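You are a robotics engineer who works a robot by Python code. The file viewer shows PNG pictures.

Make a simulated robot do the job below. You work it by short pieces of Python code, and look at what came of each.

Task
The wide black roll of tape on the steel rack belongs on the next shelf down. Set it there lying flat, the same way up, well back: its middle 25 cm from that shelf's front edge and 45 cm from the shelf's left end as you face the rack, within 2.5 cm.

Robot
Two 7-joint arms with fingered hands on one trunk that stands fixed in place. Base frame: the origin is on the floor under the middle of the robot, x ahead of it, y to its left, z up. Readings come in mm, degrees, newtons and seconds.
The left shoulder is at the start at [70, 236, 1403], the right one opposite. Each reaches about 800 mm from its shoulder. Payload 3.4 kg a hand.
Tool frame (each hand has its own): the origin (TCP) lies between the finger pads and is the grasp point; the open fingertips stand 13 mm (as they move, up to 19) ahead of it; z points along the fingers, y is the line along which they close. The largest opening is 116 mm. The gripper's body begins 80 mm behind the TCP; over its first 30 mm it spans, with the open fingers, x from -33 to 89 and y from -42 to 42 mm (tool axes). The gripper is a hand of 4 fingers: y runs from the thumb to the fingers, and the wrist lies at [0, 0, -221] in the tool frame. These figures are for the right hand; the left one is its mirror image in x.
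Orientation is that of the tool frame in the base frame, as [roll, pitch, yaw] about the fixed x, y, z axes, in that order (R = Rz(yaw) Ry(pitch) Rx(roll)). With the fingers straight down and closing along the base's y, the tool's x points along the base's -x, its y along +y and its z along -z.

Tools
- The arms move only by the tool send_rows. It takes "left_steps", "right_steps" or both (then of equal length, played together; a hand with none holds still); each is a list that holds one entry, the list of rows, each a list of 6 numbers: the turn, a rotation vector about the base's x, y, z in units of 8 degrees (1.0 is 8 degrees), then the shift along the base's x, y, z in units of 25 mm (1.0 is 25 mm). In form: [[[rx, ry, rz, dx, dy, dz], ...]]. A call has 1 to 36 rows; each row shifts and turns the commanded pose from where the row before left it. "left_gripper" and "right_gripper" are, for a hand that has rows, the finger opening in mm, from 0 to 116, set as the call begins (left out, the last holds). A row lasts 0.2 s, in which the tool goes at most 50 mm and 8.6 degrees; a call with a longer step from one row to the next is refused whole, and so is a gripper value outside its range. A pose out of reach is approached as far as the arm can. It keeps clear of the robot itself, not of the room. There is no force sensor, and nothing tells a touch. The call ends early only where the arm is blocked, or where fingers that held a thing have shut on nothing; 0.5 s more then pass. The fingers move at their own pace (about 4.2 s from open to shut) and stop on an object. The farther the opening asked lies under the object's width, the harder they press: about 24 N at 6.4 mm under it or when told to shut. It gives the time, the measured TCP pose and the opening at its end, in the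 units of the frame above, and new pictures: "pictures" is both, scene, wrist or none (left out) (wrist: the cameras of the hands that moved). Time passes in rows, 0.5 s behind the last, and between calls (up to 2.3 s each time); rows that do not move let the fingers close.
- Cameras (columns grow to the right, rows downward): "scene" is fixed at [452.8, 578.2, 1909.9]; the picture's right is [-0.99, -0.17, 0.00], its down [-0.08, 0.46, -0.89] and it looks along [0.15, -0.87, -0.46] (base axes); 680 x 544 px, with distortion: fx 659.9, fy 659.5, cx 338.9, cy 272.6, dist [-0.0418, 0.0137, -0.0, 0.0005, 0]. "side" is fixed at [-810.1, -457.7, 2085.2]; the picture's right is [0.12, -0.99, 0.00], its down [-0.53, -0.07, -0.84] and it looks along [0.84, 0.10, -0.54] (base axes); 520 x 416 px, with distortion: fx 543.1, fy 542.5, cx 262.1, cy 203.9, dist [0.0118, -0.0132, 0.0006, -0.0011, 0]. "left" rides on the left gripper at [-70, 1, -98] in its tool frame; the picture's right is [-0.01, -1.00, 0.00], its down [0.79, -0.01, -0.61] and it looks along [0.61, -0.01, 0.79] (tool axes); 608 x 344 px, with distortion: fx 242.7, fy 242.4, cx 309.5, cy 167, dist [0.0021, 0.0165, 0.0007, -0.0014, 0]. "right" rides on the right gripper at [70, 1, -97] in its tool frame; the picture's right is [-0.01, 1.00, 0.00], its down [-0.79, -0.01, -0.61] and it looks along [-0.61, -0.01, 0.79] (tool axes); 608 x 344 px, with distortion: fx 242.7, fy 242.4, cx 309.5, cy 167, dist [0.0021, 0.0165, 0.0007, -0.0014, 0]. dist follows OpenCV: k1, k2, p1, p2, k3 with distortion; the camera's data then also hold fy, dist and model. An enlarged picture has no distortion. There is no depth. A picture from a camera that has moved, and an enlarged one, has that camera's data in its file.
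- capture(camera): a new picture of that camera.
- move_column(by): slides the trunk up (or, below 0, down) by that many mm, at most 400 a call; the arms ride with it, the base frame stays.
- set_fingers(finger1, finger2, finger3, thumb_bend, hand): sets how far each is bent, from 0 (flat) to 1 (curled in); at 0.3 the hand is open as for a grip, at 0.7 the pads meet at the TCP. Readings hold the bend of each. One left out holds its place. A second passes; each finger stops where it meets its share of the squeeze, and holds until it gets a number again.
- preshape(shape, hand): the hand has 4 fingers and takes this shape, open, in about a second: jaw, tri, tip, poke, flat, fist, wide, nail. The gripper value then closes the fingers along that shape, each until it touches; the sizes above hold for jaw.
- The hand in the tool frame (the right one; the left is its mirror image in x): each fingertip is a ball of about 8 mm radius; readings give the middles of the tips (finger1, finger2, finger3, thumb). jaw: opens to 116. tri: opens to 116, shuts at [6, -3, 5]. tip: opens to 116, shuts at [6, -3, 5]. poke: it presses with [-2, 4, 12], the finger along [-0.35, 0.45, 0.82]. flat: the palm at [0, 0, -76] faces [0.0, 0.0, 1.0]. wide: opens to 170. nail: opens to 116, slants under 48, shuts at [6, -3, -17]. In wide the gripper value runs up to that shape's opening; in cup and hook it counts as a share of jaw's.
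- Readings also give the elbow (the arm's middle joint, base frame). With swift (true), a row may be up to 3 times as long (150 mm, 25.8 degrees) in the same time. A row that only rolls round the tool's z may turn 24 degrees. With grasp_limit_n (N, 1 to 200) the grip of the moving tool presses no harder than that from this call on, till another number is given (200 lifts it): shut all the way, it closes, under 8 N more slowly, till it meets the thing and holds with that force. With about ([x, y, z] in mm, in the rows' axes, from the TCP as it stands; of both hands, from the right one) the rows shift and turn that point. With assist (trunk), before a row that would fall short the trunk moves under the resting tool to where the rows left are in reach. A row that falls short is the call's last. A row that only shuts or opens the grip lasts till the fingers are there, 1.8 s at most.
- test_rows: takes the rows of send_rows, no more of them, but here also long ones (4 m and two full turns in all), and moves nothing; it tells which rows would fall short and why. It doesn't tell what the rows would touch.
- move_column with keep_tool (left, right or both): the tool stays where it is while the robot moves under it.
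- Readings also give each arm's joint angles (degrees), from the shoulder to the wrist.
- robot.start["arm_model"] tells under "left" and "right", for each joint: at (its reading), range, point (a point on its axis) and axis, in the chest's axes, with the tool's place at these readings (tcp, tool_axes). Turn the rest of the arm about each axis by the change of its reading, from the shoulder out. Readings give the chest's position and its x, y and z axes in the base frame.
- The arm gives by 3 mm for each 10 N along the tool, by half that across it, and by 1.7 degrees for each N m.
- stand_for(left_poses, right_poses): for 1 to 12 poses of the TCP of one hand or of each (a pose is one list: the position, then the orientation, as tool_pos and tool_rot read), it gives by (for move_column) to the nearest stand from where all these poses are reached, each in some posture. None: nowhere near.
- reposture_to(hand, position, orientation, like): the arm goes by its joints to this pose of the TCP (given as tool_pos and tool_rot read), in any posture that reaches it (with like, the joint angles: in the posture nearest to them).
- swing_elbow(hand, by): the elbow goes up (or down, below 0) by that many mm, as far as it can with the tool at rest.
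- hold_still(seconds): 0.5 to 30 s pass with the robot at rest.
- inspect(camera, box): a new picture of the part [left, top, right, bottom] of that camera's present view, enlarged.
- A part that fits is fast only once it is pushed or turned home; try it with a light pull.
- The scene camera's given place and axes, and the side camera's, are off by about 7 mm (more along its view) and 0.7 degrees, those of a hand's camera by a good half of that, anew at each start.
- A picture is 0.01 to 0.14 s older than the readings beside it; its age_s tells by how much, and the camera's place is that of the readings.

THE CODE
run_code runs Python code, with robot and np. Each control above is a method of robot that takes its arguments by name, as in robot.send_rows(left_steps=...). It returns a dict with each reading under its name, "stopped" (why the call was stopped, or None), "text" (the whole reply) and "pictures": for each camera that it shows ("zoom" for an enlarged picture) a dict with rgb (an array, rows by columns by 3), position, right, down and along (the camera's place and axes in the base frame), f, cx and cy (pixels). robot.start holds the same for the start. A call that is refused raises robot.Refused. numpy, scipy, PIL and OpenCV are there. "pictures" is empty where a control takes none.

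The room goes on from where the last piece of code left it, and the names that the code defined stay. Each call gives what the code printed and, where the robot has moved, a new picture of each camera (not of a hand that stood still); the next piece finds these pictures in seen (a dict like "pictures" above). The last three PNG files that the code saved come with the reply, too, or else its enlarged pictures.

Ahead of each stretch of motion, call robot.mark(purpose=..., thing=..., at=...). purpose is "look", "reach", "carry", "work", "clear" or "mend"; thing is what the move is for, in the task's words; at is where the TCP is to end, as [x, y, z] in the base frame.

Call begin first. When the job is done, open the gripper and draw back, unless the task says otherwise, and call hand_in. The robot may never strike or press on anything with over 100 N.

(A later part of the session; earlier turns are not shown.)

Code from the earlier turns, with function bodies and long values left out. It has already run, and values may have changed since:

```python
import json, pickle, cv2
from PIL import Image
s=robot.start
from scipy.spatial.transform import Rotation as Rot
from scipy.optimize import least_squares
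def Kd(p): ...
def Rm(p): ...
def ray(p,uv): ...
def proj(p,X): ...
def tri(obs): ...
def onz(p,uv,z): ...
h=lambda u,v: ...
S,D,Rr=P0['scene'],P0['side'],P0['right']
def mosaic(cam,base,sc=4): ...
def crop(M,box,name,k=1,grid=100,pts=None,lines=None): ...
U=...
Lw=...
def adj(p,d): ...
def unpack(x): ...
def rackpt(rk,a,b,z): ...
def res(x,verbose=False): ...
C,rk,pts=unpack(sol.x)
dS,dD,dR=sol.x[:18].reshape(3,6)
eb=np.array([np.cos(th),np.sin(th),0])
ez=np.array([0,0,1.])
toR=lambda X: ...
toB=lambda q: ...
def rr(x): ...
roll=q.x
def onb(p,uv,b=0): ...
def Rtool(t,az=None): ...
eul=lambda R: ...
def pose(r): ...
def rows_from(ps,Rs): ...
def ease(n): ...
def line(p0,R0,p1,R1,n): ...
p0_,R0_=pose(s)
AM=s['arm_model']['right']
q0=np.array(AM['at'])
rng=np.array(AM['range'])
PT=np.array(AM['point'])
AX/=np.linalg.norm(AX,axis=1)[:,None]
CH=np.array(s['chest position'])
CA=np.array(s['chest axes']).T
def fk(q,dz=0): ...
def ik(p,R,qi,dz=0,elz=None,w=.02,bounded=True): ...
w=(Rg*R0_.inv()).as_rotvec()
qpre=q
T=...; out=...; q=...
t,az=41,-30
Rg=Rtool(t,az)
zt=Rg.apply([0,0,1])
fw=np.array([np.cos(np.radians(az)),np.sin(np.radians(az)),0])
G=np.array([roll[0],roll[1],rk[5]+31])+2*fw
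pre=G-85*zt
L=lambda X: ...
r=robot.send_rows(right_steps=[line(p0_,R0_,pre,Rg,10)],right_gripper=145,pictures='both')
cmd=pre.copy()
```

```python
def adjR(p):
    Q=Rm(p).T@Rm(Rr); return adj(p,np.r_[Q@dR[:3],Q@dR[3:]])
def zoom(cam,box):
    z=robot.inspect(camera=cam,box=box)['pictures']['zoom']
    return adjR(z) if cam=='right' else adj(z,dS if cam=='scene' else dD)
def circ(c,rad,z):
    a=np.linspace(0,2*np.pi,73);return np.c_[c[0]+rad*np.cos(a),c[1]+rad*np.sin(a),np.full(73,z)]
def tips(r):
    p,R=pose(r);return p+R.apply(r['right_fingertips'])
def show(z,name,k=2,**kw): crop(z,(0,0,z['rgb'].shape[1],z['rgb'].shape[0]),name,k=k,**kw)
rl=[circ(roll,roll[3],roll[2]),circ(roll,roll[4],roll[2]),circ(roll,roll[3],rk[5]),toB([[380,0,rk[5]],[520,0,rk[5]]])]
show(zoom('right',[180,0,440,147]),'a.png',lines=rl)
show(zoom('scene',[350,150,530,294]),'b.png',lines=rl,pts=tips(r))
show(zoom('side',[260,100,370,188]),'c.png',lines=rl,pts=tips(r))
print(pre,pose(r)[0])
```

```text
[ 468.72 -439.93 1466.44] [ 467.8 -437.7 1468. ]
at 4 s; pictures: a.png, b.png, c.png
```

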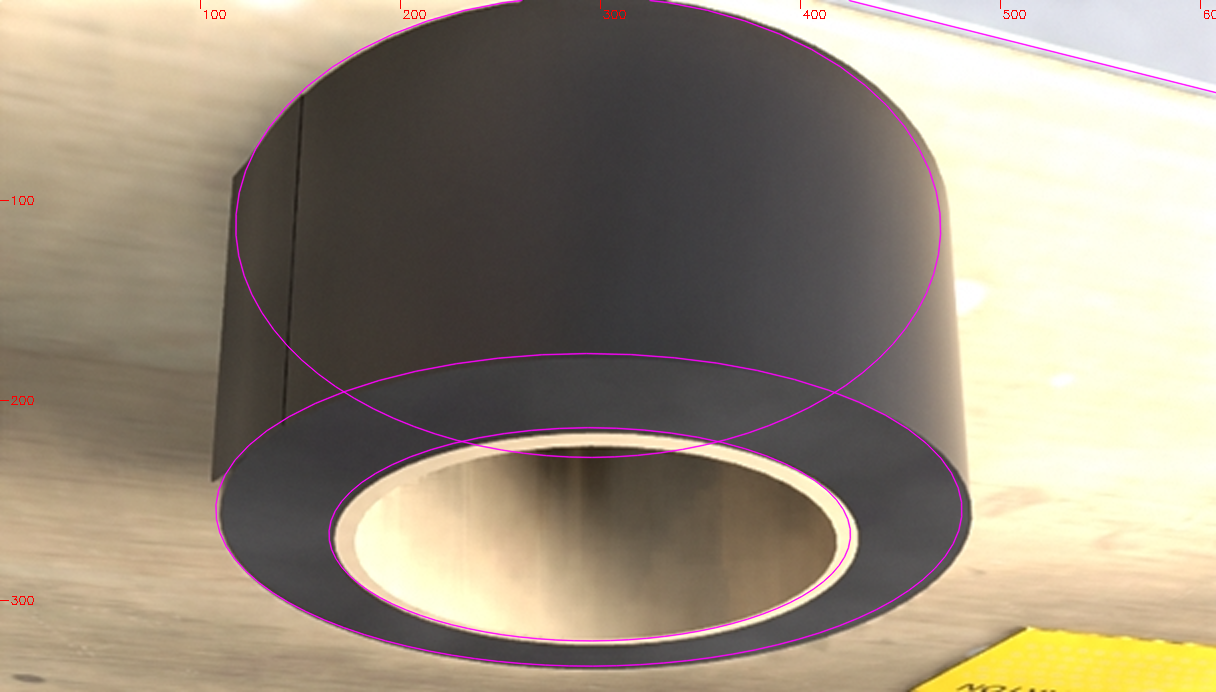

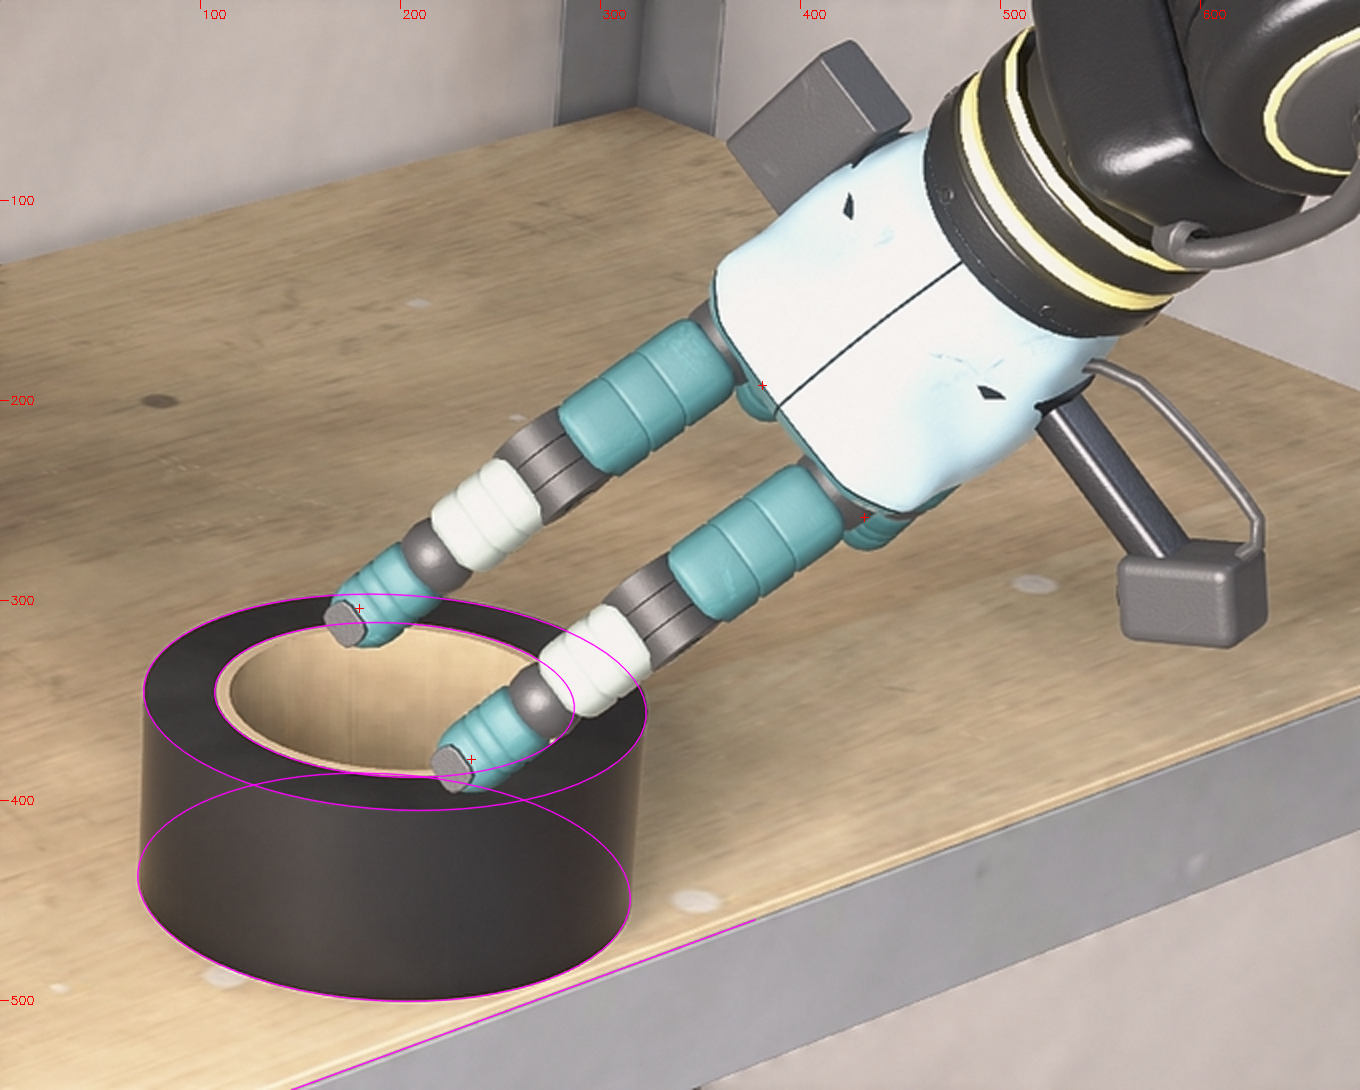

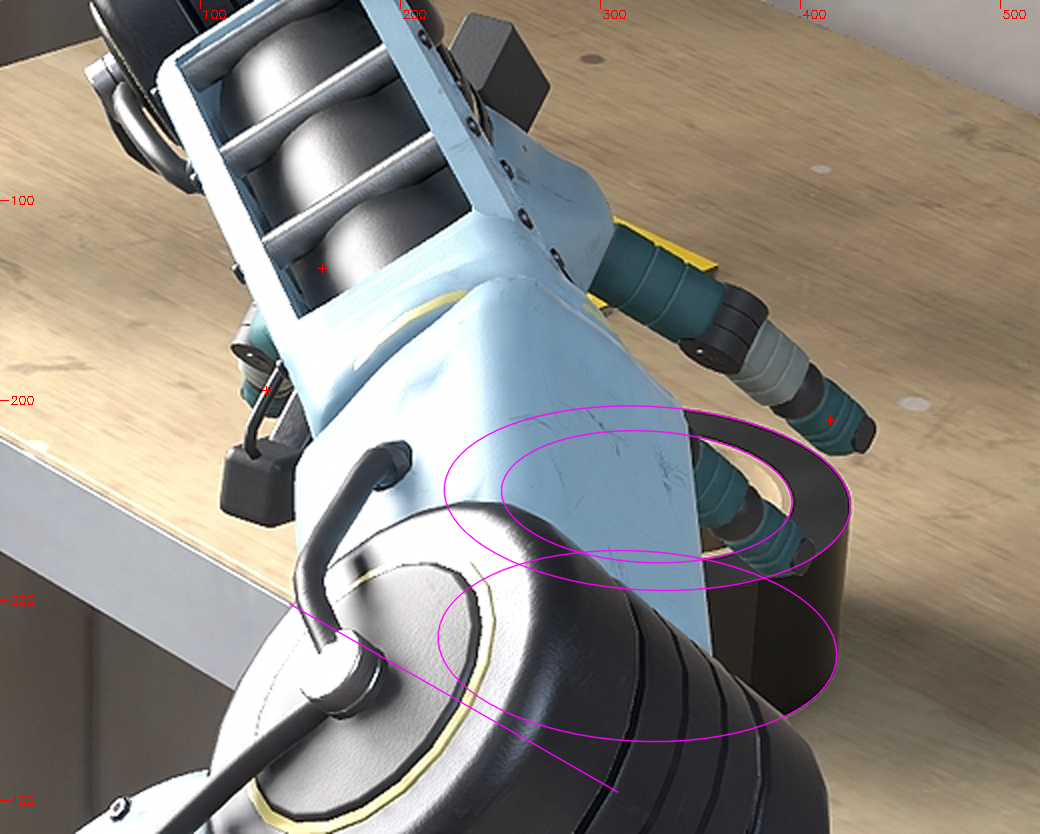

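```python
G=np.array([roll[0],roll[1],rk[5]+31])+5*fw
def brief(r):
    print({k:r[k] for k in ('stopped','time_s','right_tool_pos','right_tool_rot','right_width','right_bend','right_fingertips','right_joint angles','right_elbow','chest position')})
robot.mark(purpose='reach',thing='wide black roll of tape',at=L(G))
r=robot.send_rows(right_steps=[line(cmd,Rg,G,Rg,6)]);brief(r);cmd=G.copy()
print(G)
if r['stopped'] is None and np.linalg.norm(pose(r)[0]-G)<5:
    r=robot.send_rows(right_steps=[[[0.]*6]],right_gripper=90,grasp_limit_n=24,pictures='both');print(r['text'])
show(zoom('scene',[350,180,500,300]),'b.png',lines=rl,pts=tips(r))
show(zoom('side',[270,110,370,190]),'c.png',lines=rl,pts=tips(r))
```

```text
{'stopped': None, 'time_s': 5.9, 'right_tool_pos': [518.7, -467.7, 1404.6], 'right_tool_rot': [-179.9, 41.0, 150.3], 'right_width': 144.9, 'right_bend': [0.14, 0.14, 0.14, 0.32], 'right_fingertips': [[20.1, 80.4, -3.7], [-18.9, 81.7, -4.5], [-18.8, -80.4, -4.0], [19.5, -79.8, -5.2]], 'right_joint angles': [2.8, 129.1, 3.4, 105.8, -83.3, 58.0, 145.0], 'right_elbow': [90.4, -449.6, 1577.2], 'chest position': [2.3, -2.1, 1403.1]}
[ 519.61 -469.31 1402.29]
time_s: 7.4
left_tool_pos: [285.8, -3.5, 1599.0]
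left_tool_rot: [-179.9, -0.1, -179.9]
left_width: 115.9
left_shape: jaw
left_bend: [0.3, 0.3, 0.3, 0.3]
left_fingertips: [[-19.1, 65.6, 5.1], [18.4, 66.0, 5.0], [18.8, -66.1, 4.6], [-18.9, -66.4, 4.6]]
left_joint angles: [165.0, 3.5, -110.4, 61.7, -16.8, 115.1, -28.4]
left_elbow: [151.4, 223.6, 1667.2]
right_tool_pos: [518.3, -468.0, 1405.2]
right_tool_rot: [-179.9, 41.2, 150.3]
right_width: 108.3
right_shape: wide
right_bend: [0.33, 0.34, 0.34, 0.33]
right_fingertips: [[19.2, 61.9, 4.0], [-19.4, 60.7, 4.8], [-19.3, -58.8, 6.0], [18.8, -59.5, 4.7]]
right_joint angles: [2.9, 129.2, 3.3, 105.9, -83.6, 57.9, 145.2]
right_elbow: [90.4, -449.6, 1577.2]
right joints allow a turn about the tool's z of: [30.0, -310.0]
trunk travel left (down, up): [-910.0, 30.0]
chest position: [1.9, -1.9, 1403.1]
chest axes: [[1.0, 0.0, -0.0015], [0.0, 1.0, 0.0014], [0.0015, -0.0014, 1.0]]
at 7 s; pictures: scene, right, side, b.png, c.png
```

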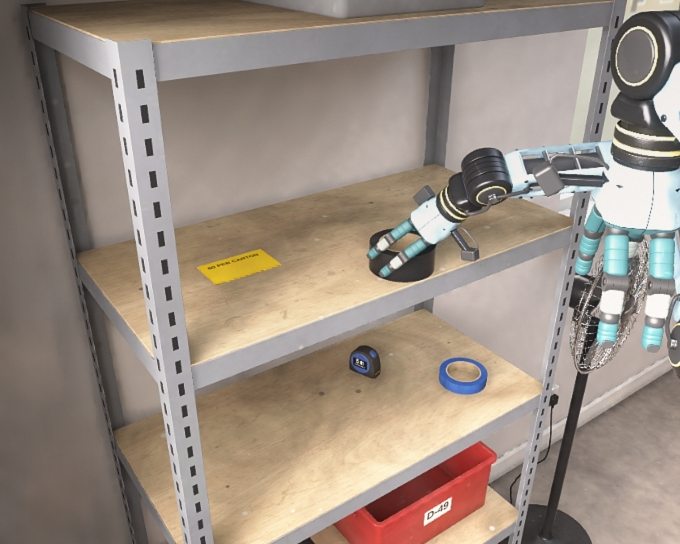

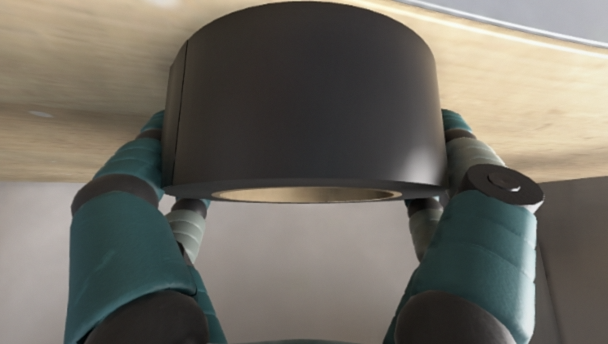

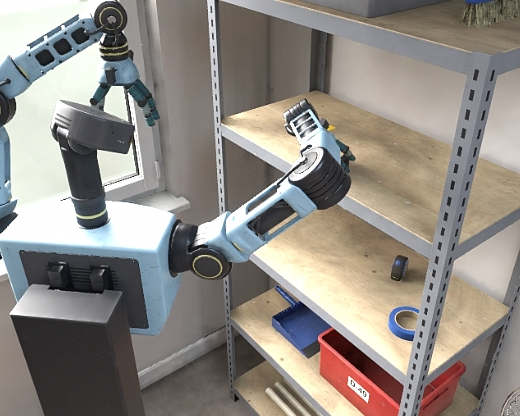

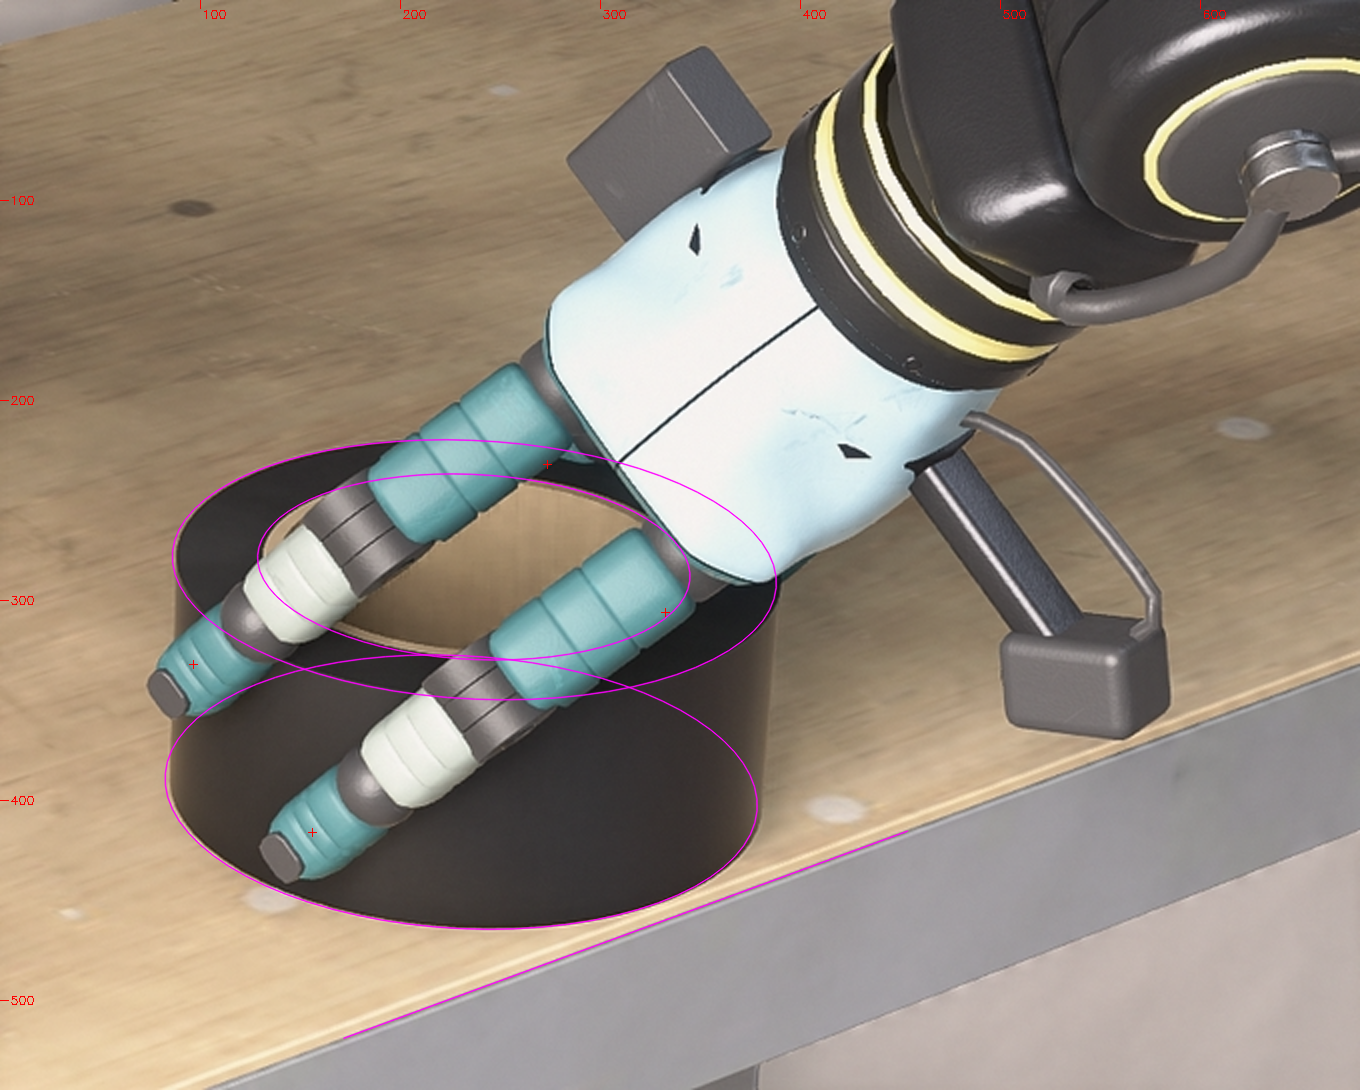

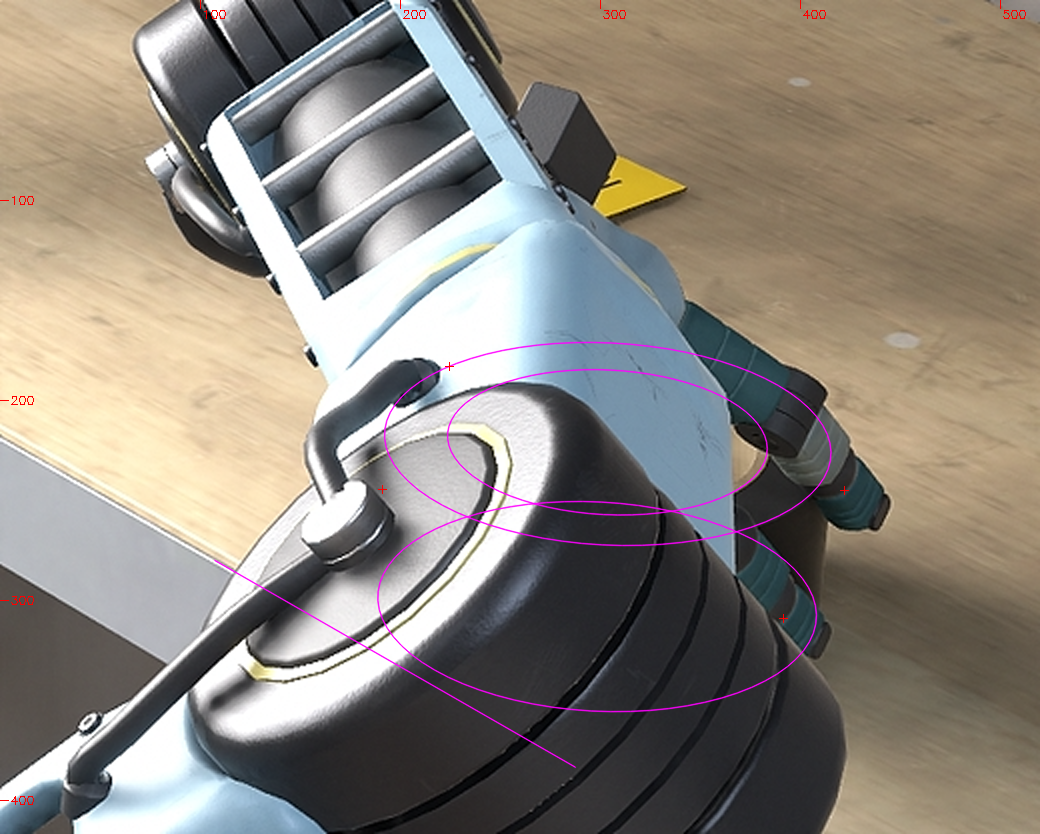

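```python
Wg=r['pictures']['right'];pg,Rgm=pose(r)
off=pg-np.array([roll[0],roll[1],rk[5]]);print(off)
T=toB([450,250,rk[6]])+off
robot.mark(purpose='carry',thing='wide black roll of tape',at=L(T))
r=robot.send_rows(right_steps=[line(cmd,Rg,cmd+25*ez,Rg,4)],pictures='both');brief(r);cmd=cmd+25*ez
d=pose(r)[0]-pg
show(zoom('scene',[350,170,500,290]),'b.png',lines=[a+d for a in rl[:3]],pts=tips(r))
Image.fromarray(np.vstack([Wg['rgb'],r['pictures']['right']['rgb']])).save('a.png')
```

```text
[ 3.02 -1.19 33.91]
{'stopped': None, 'time_s': 8.9, 'right_tool_pos': [518.3, -468.7, 1428.1], 'right_tool_rot': [-180.0, 41.0, 150.3], 'right_width': 108.3, 'right_bend': [0.33, 0.34, 0.35, 0.33], 'right_fingertips': [[19.2, 61.9, 4.0], [-19.4, 60.7, 4.8], [-19.3, -58.8, 6.0], [18.8, -59.5, 4.7]], 'right_joint angles': [2.9, 130.2, 5.9, 102.8, -80.1, 60.6, 141.9], 'right_elbow': [88.3, -445.8, 1584.1], 'chest position': [2.7, -2.5, 1403.1]}
at 9 s; pictures: scene, right, side, b.png, a.png
```

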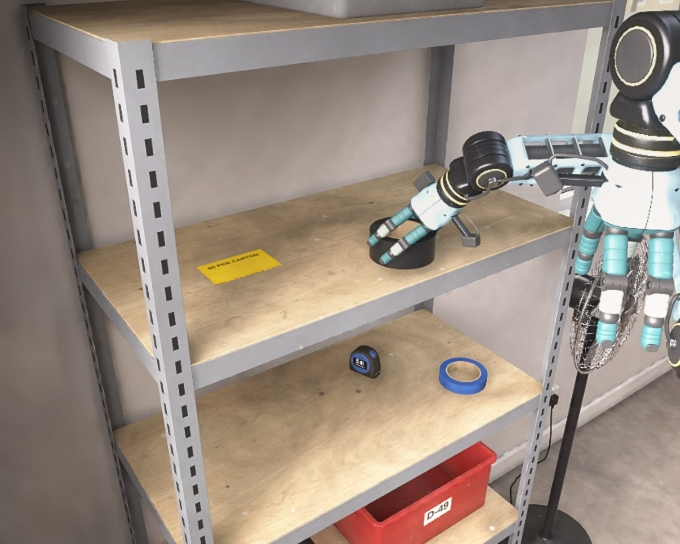

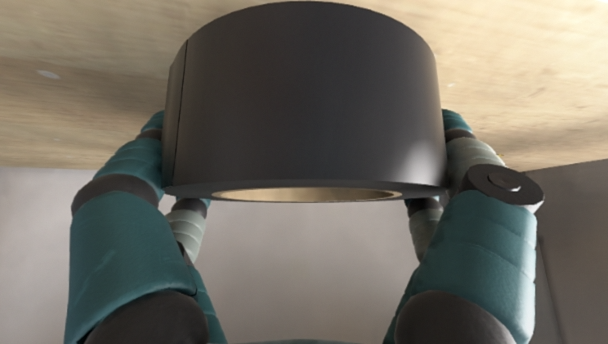

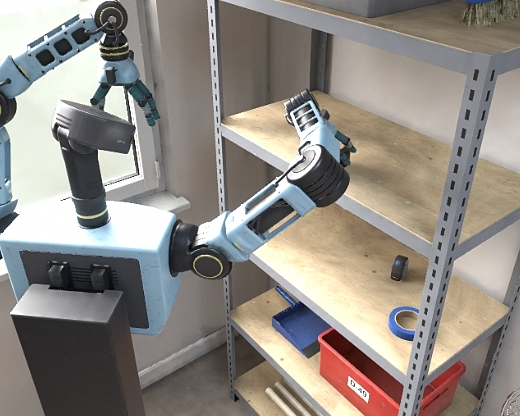

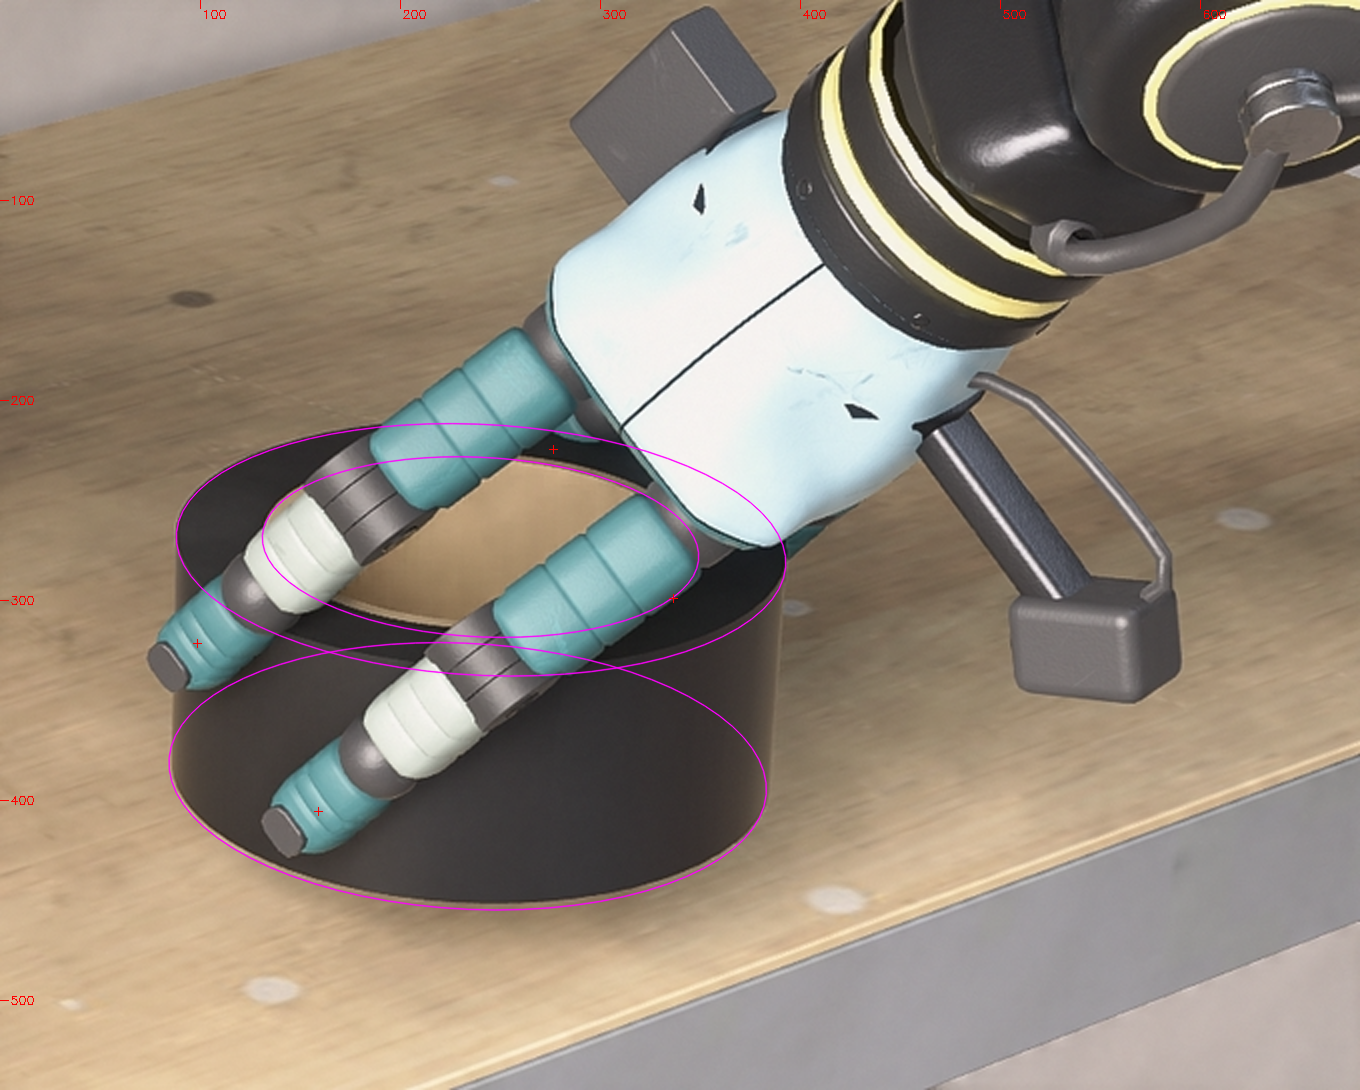

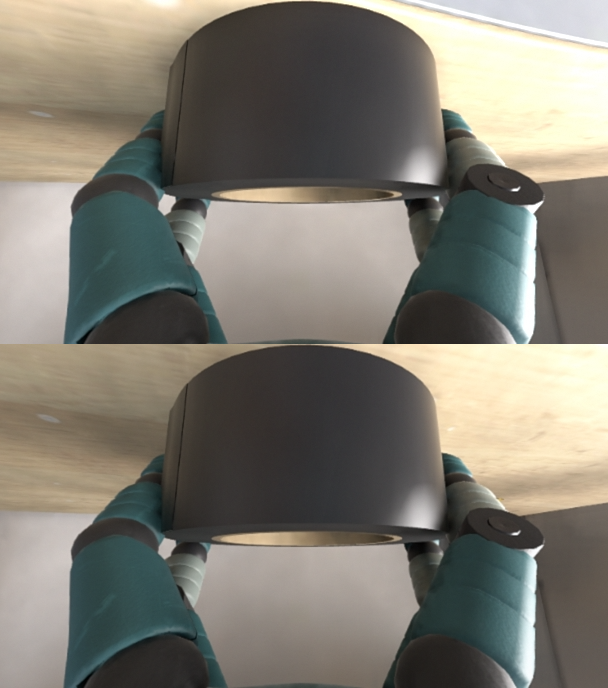

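```python
out=toB([toR(T)[0],-94,cmd[2]])
rows=line(cmd,Rg,out,Rg,9);tr=robot.test_rows(right_steps=[rows])['text'];print(tr)
assert 'every row' in tr
r=robot.send_rows(right_steps=[rows]);brief(r);cmd=out.copy()
print(toR(pose(r)[0]-off),toR(tips(r)))
assert r['stopped'] is None and toR(pose(r)[0]-off)[1]<-88 and r['right_width']>104
r=robot.move_column(by=-400);print(r['text'])
```

```text
every row is in reach
right fingertips at the last pose, as now bent (base frame): [[433.0, -286.0, 1412.0], [457.0, -302.0, 1437.0], [398.0, -405.0, 1436.0], [372.0, -392.0, 1412.0]]
{'stopped': None, 'time_s': 11.4, 'right_tool_pos': [412.0, -345.2, 1429.7], 'right_tool_rot': [-179.9, 41.0, 150.3], 'right_width': 108.2, 'right_bend': [0.33, 0.34, 0.35, 0.33], 'right_fingertips': [[19.2, 61.9, 4.0], [-19.4, 60.7, 4.8], [-19.3, -58.8, 6.0], [18.8, -59.5, 4.7]], 'right_joint angles': [21.5, 131.8, 10.9, 131.7, -76.9, 72.5, 163.1], 'right_elbow': [26.8, -438.3, 1584.9], 'chest position': [2.0, -2.0, 1403.6]}
[ 449.56  -98.68 1395.79] [[ 391.72 -123.51 1414.  ]
 [ 385.    -94.6  1438.72]
 [ 500.07  -62.33 1437.91]
 [ 508.6   -90.69 1413.9 ]]
time_s: 17.2
left_tool_pos: [286.0, -3.2, 1200.0]
left_tool_rot: [-179.9, -0.2, -179.9]
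left_width: 115.9
left_shape: jaw
left_bend: [0.3, 0.3, 0.3, 0.3]
left_fingertips: [[-19.1, 65.6, 5.1], [18.4, 66.0, 5.0], [18.8, -66.1, 4.6], [-18.9, -66.4, 4.6]]
left_joint angles: [165.0, 3.4, -110.4, 61.2, -16.9, 115.4, -28.4]
left_elbow: [151.3, 221.4, 1264.6]
right_tool_pos: [411.4, -345.7, 1029.4]
right_tool_rot: [-179.9, 41.0, 150.3]
right_width: 108.3
right_shape: wide
right_bend: [0.33, 0.34, 0.35, 0.33]
right_fingertips: [[19.2, 61.9, 4.0], [-19.0, 61.3, 4.8], [-19.3, -58.8, 6.0], [18.8, -59.5, 4.7]]
right_joint angles: [21.3, 131.8, 11.2, 131.4, -76.7, 72.7, 163.0]
right_elbow: [27.2, -438.3, 1187.0]
trunk travel left (down, up): [-510.0, 430.0]
chest position: [0.0, -2.4, 1004.4]
chest axes: [[1.0, 0.0, -0.0015], [0.0, 1.0, 0.0014], [0.0015, -0.0014, 1.0]]
at 17 s; pictures: scene, right, left, side
```

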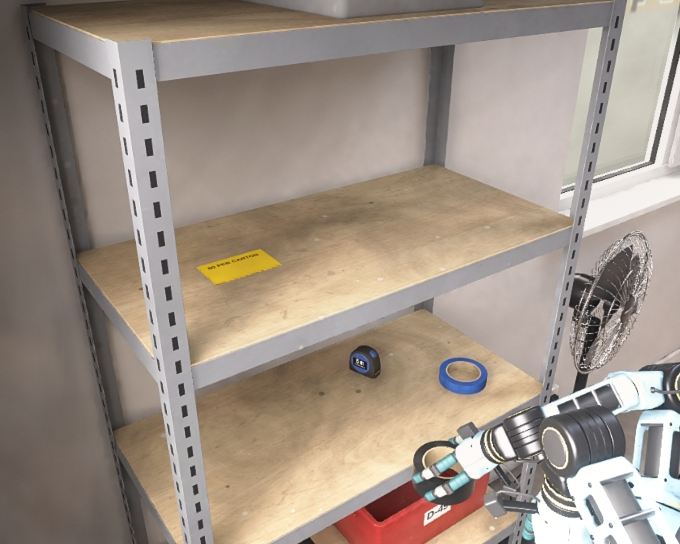

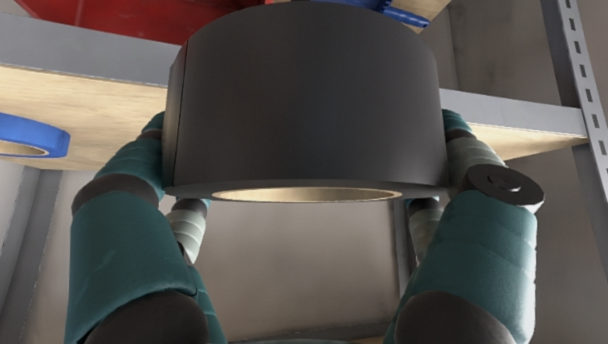

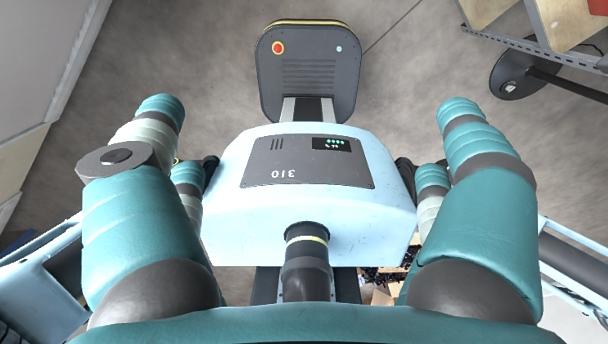

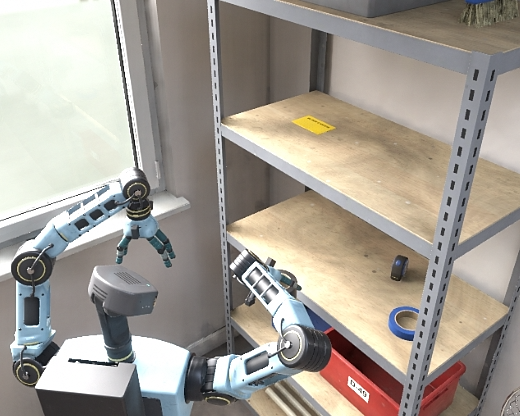

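```python
sh=[toB([[a,0,rk[6]] for a in np.linspace(0,rk[3],30)]),toB([[0,b,rk[6]] for b in np.linspace(0,rk[4],10)]),toB([[a,rk[4],rk[6]] for a in np.linspace(0,rk[3],10)]),toB([[rk[3],b,rk[6]] for b in np.linspace(0,rk[4],10)])]
z1=zoom('right',[430,80,600,176]);z2=zoom('right',[0,60,200,173])
show(z1,'a.png',lines=sh);show(z2,'b.png',lines=sh)
d=pose(r)[0]-pg
show(zoom('scene',[380,410,520,522]),'c.png',lines=[a+d for a in rl[:3]]+sh,pts=tips(r))
p,R=pose(r)
print(T,robot.test_rows(right_steps=[line(p,Rg,T+15*ez,Rg,16)+line(T+15*ez,Rg,T-3*ez,Rg,3)])['text'])
```

```text
[ 657.84 -592.46  979.92] every row is in reach
right fingertips at the last pose, as now bent (base frame): [[680.0, -533.0, 960.0], [705.0, -548.0, 985.0], [645.0, -652.0, 984.0], [619.0, -638.0, 960.0]]
at 17 s; pictures: scene, side, a.png, b.png, c.png
```

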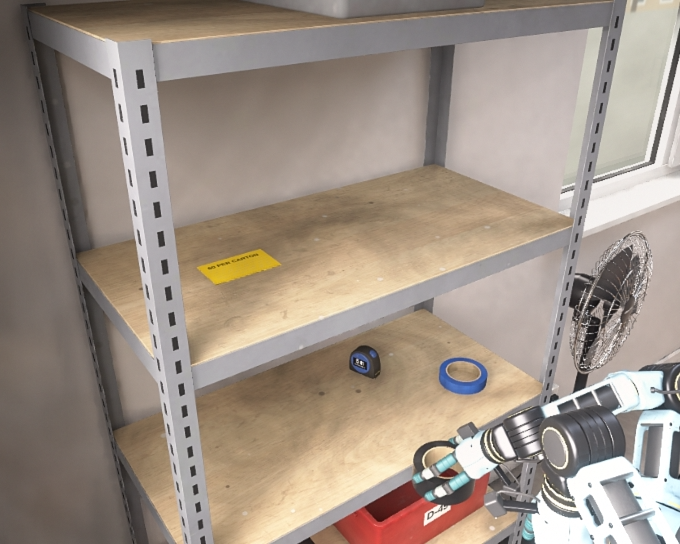

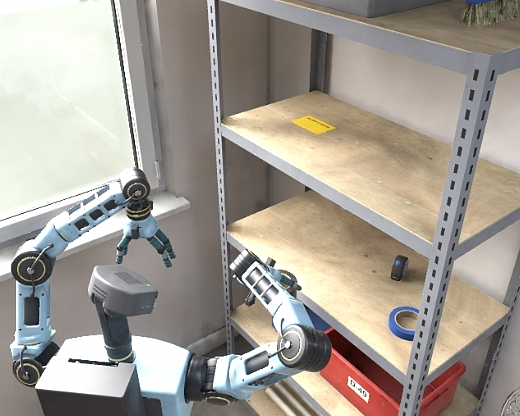

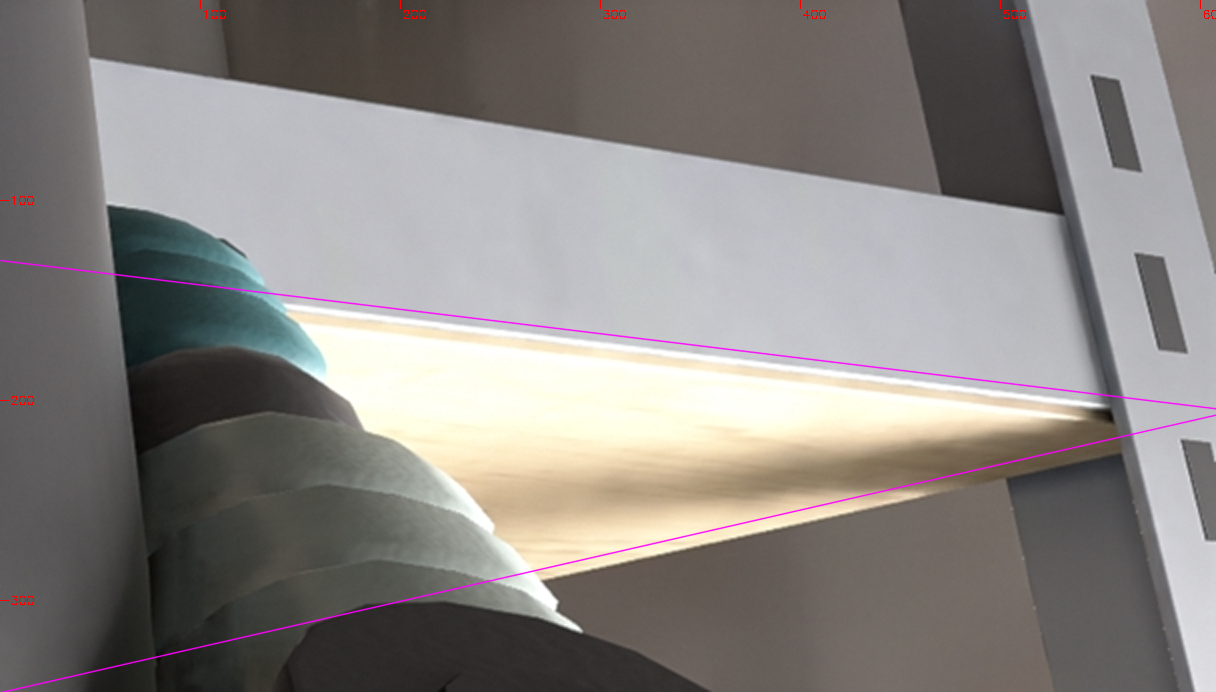

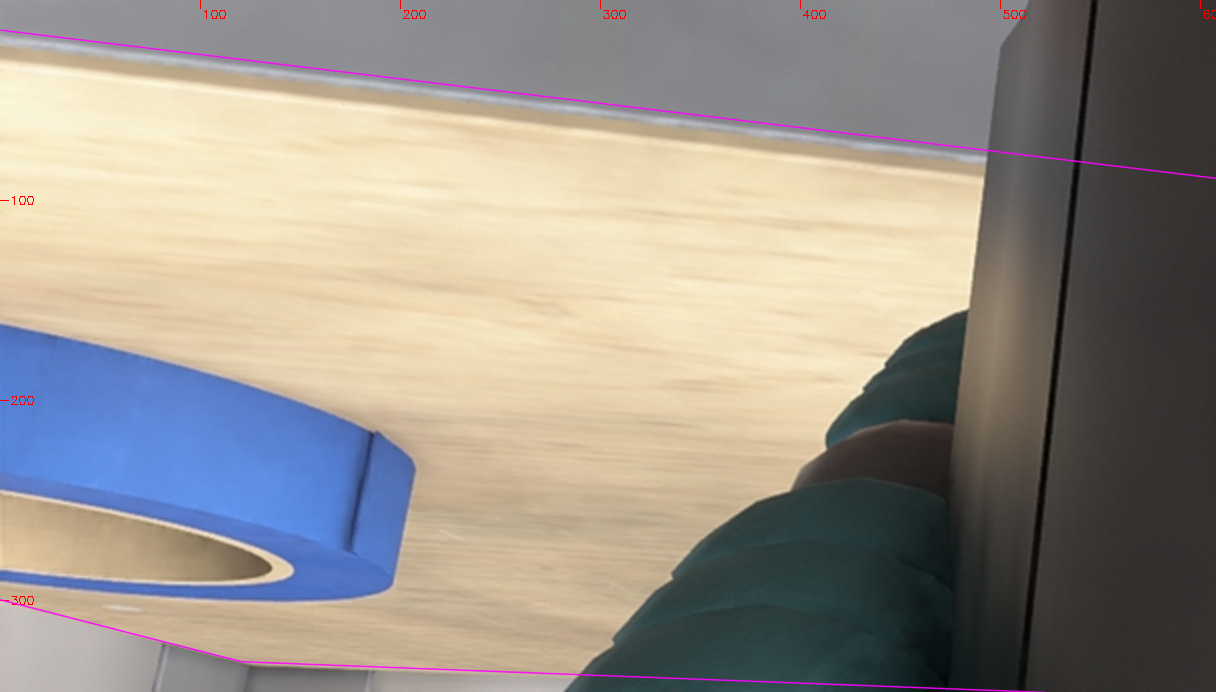

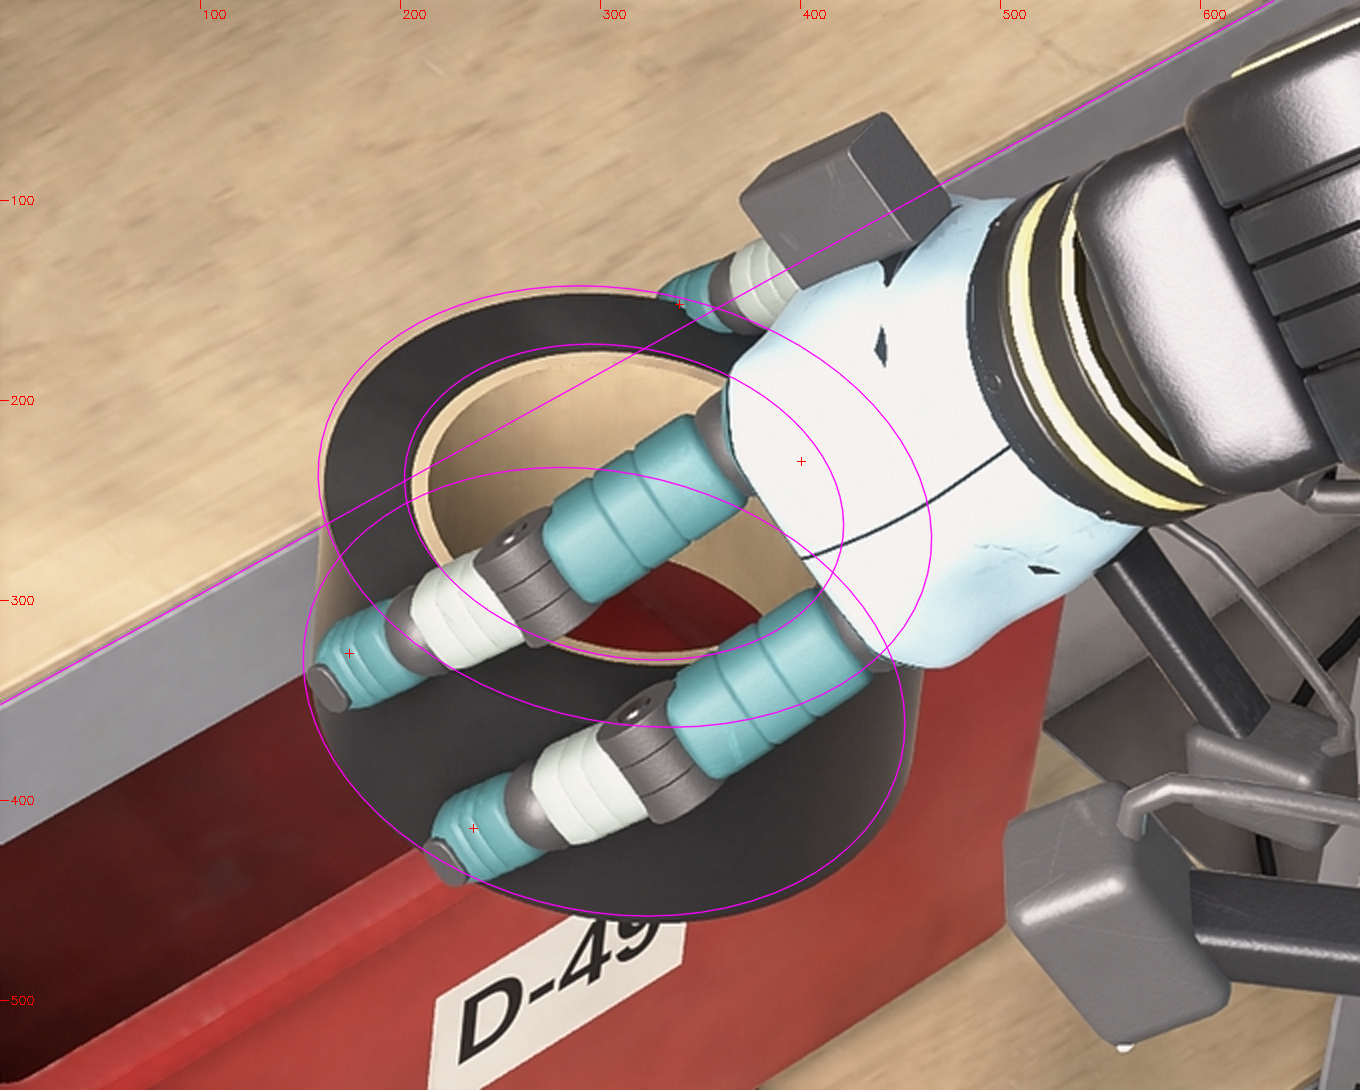

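```python
cmd=out-400*ez
zl=949.
Tc=toB([450,251,zl+31])+5*fw
robot.mark(purpose='carry',thing='wide black roll of tape',at=L(Tc))
hov=Tc+11*ez
e=ease(16);ps=[cmd+(hov-cmd)*np.array([t,t,t**3]) for t in e]
r=robot.send_rows(right_steps=[rows_from(ps,[Rg]*len(ps))],pictures='both');brief(r);cmd=hov.copy()
print(hov,toR(pose(r)[0]-off))
d=pose(r)[0]-pg
sh=[a+(zl-a[0,2])*ez for a in sh]
show(zoom('scene',[265,325,405,437]),'b.png',lines=[a+d for a in rl[:3]]+sh)
show(zoom('side',[310,215,420,303]),'c.png',lines=[a+d for a in rl[:3]]+sh)
show(adjR(r['pictures']['right']),'a.png',lines=[toB([[a,rk[4],zl] for a in np.linspace(0,750,20)])],pts=np.c_[pts[len(U):],np.full(len(Lw),zl)])
```

```text
{'stopped': 'stopped in row 15 (right hand): the held thing left the tool; the commanded pose is now the measured one', 'time_s': 20.7, 'right_tool_pos': [647.3, -582.5, 995.9], 'right_tool_rot': [-179.9, 41.0, 150.3], 'right_width': 90.0, 'right_bend': [0.41, 0.4, 0.41, 0.38], 'right_fingertips': [[19.4, 51.3, 5.1], [-18.8, 50.8, 5.4], [-19.1, -50.7, 5.0], [18.2, -51.6, 5.4]], 'right_joint angles': [-43.9, 135.2, 27.3, 48.7, -64.2, 53.8, 111.2], 'right_elbow': [228.4, -419.2, 1133.6], 'chest position': [2.0, -1.5, 1003.8]}
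[ 659.86 -594.48  991.  ] [450.43 235.5  961.99]
at 21 s; pictures: scene, right, side, b.png, c.png, a.png
```

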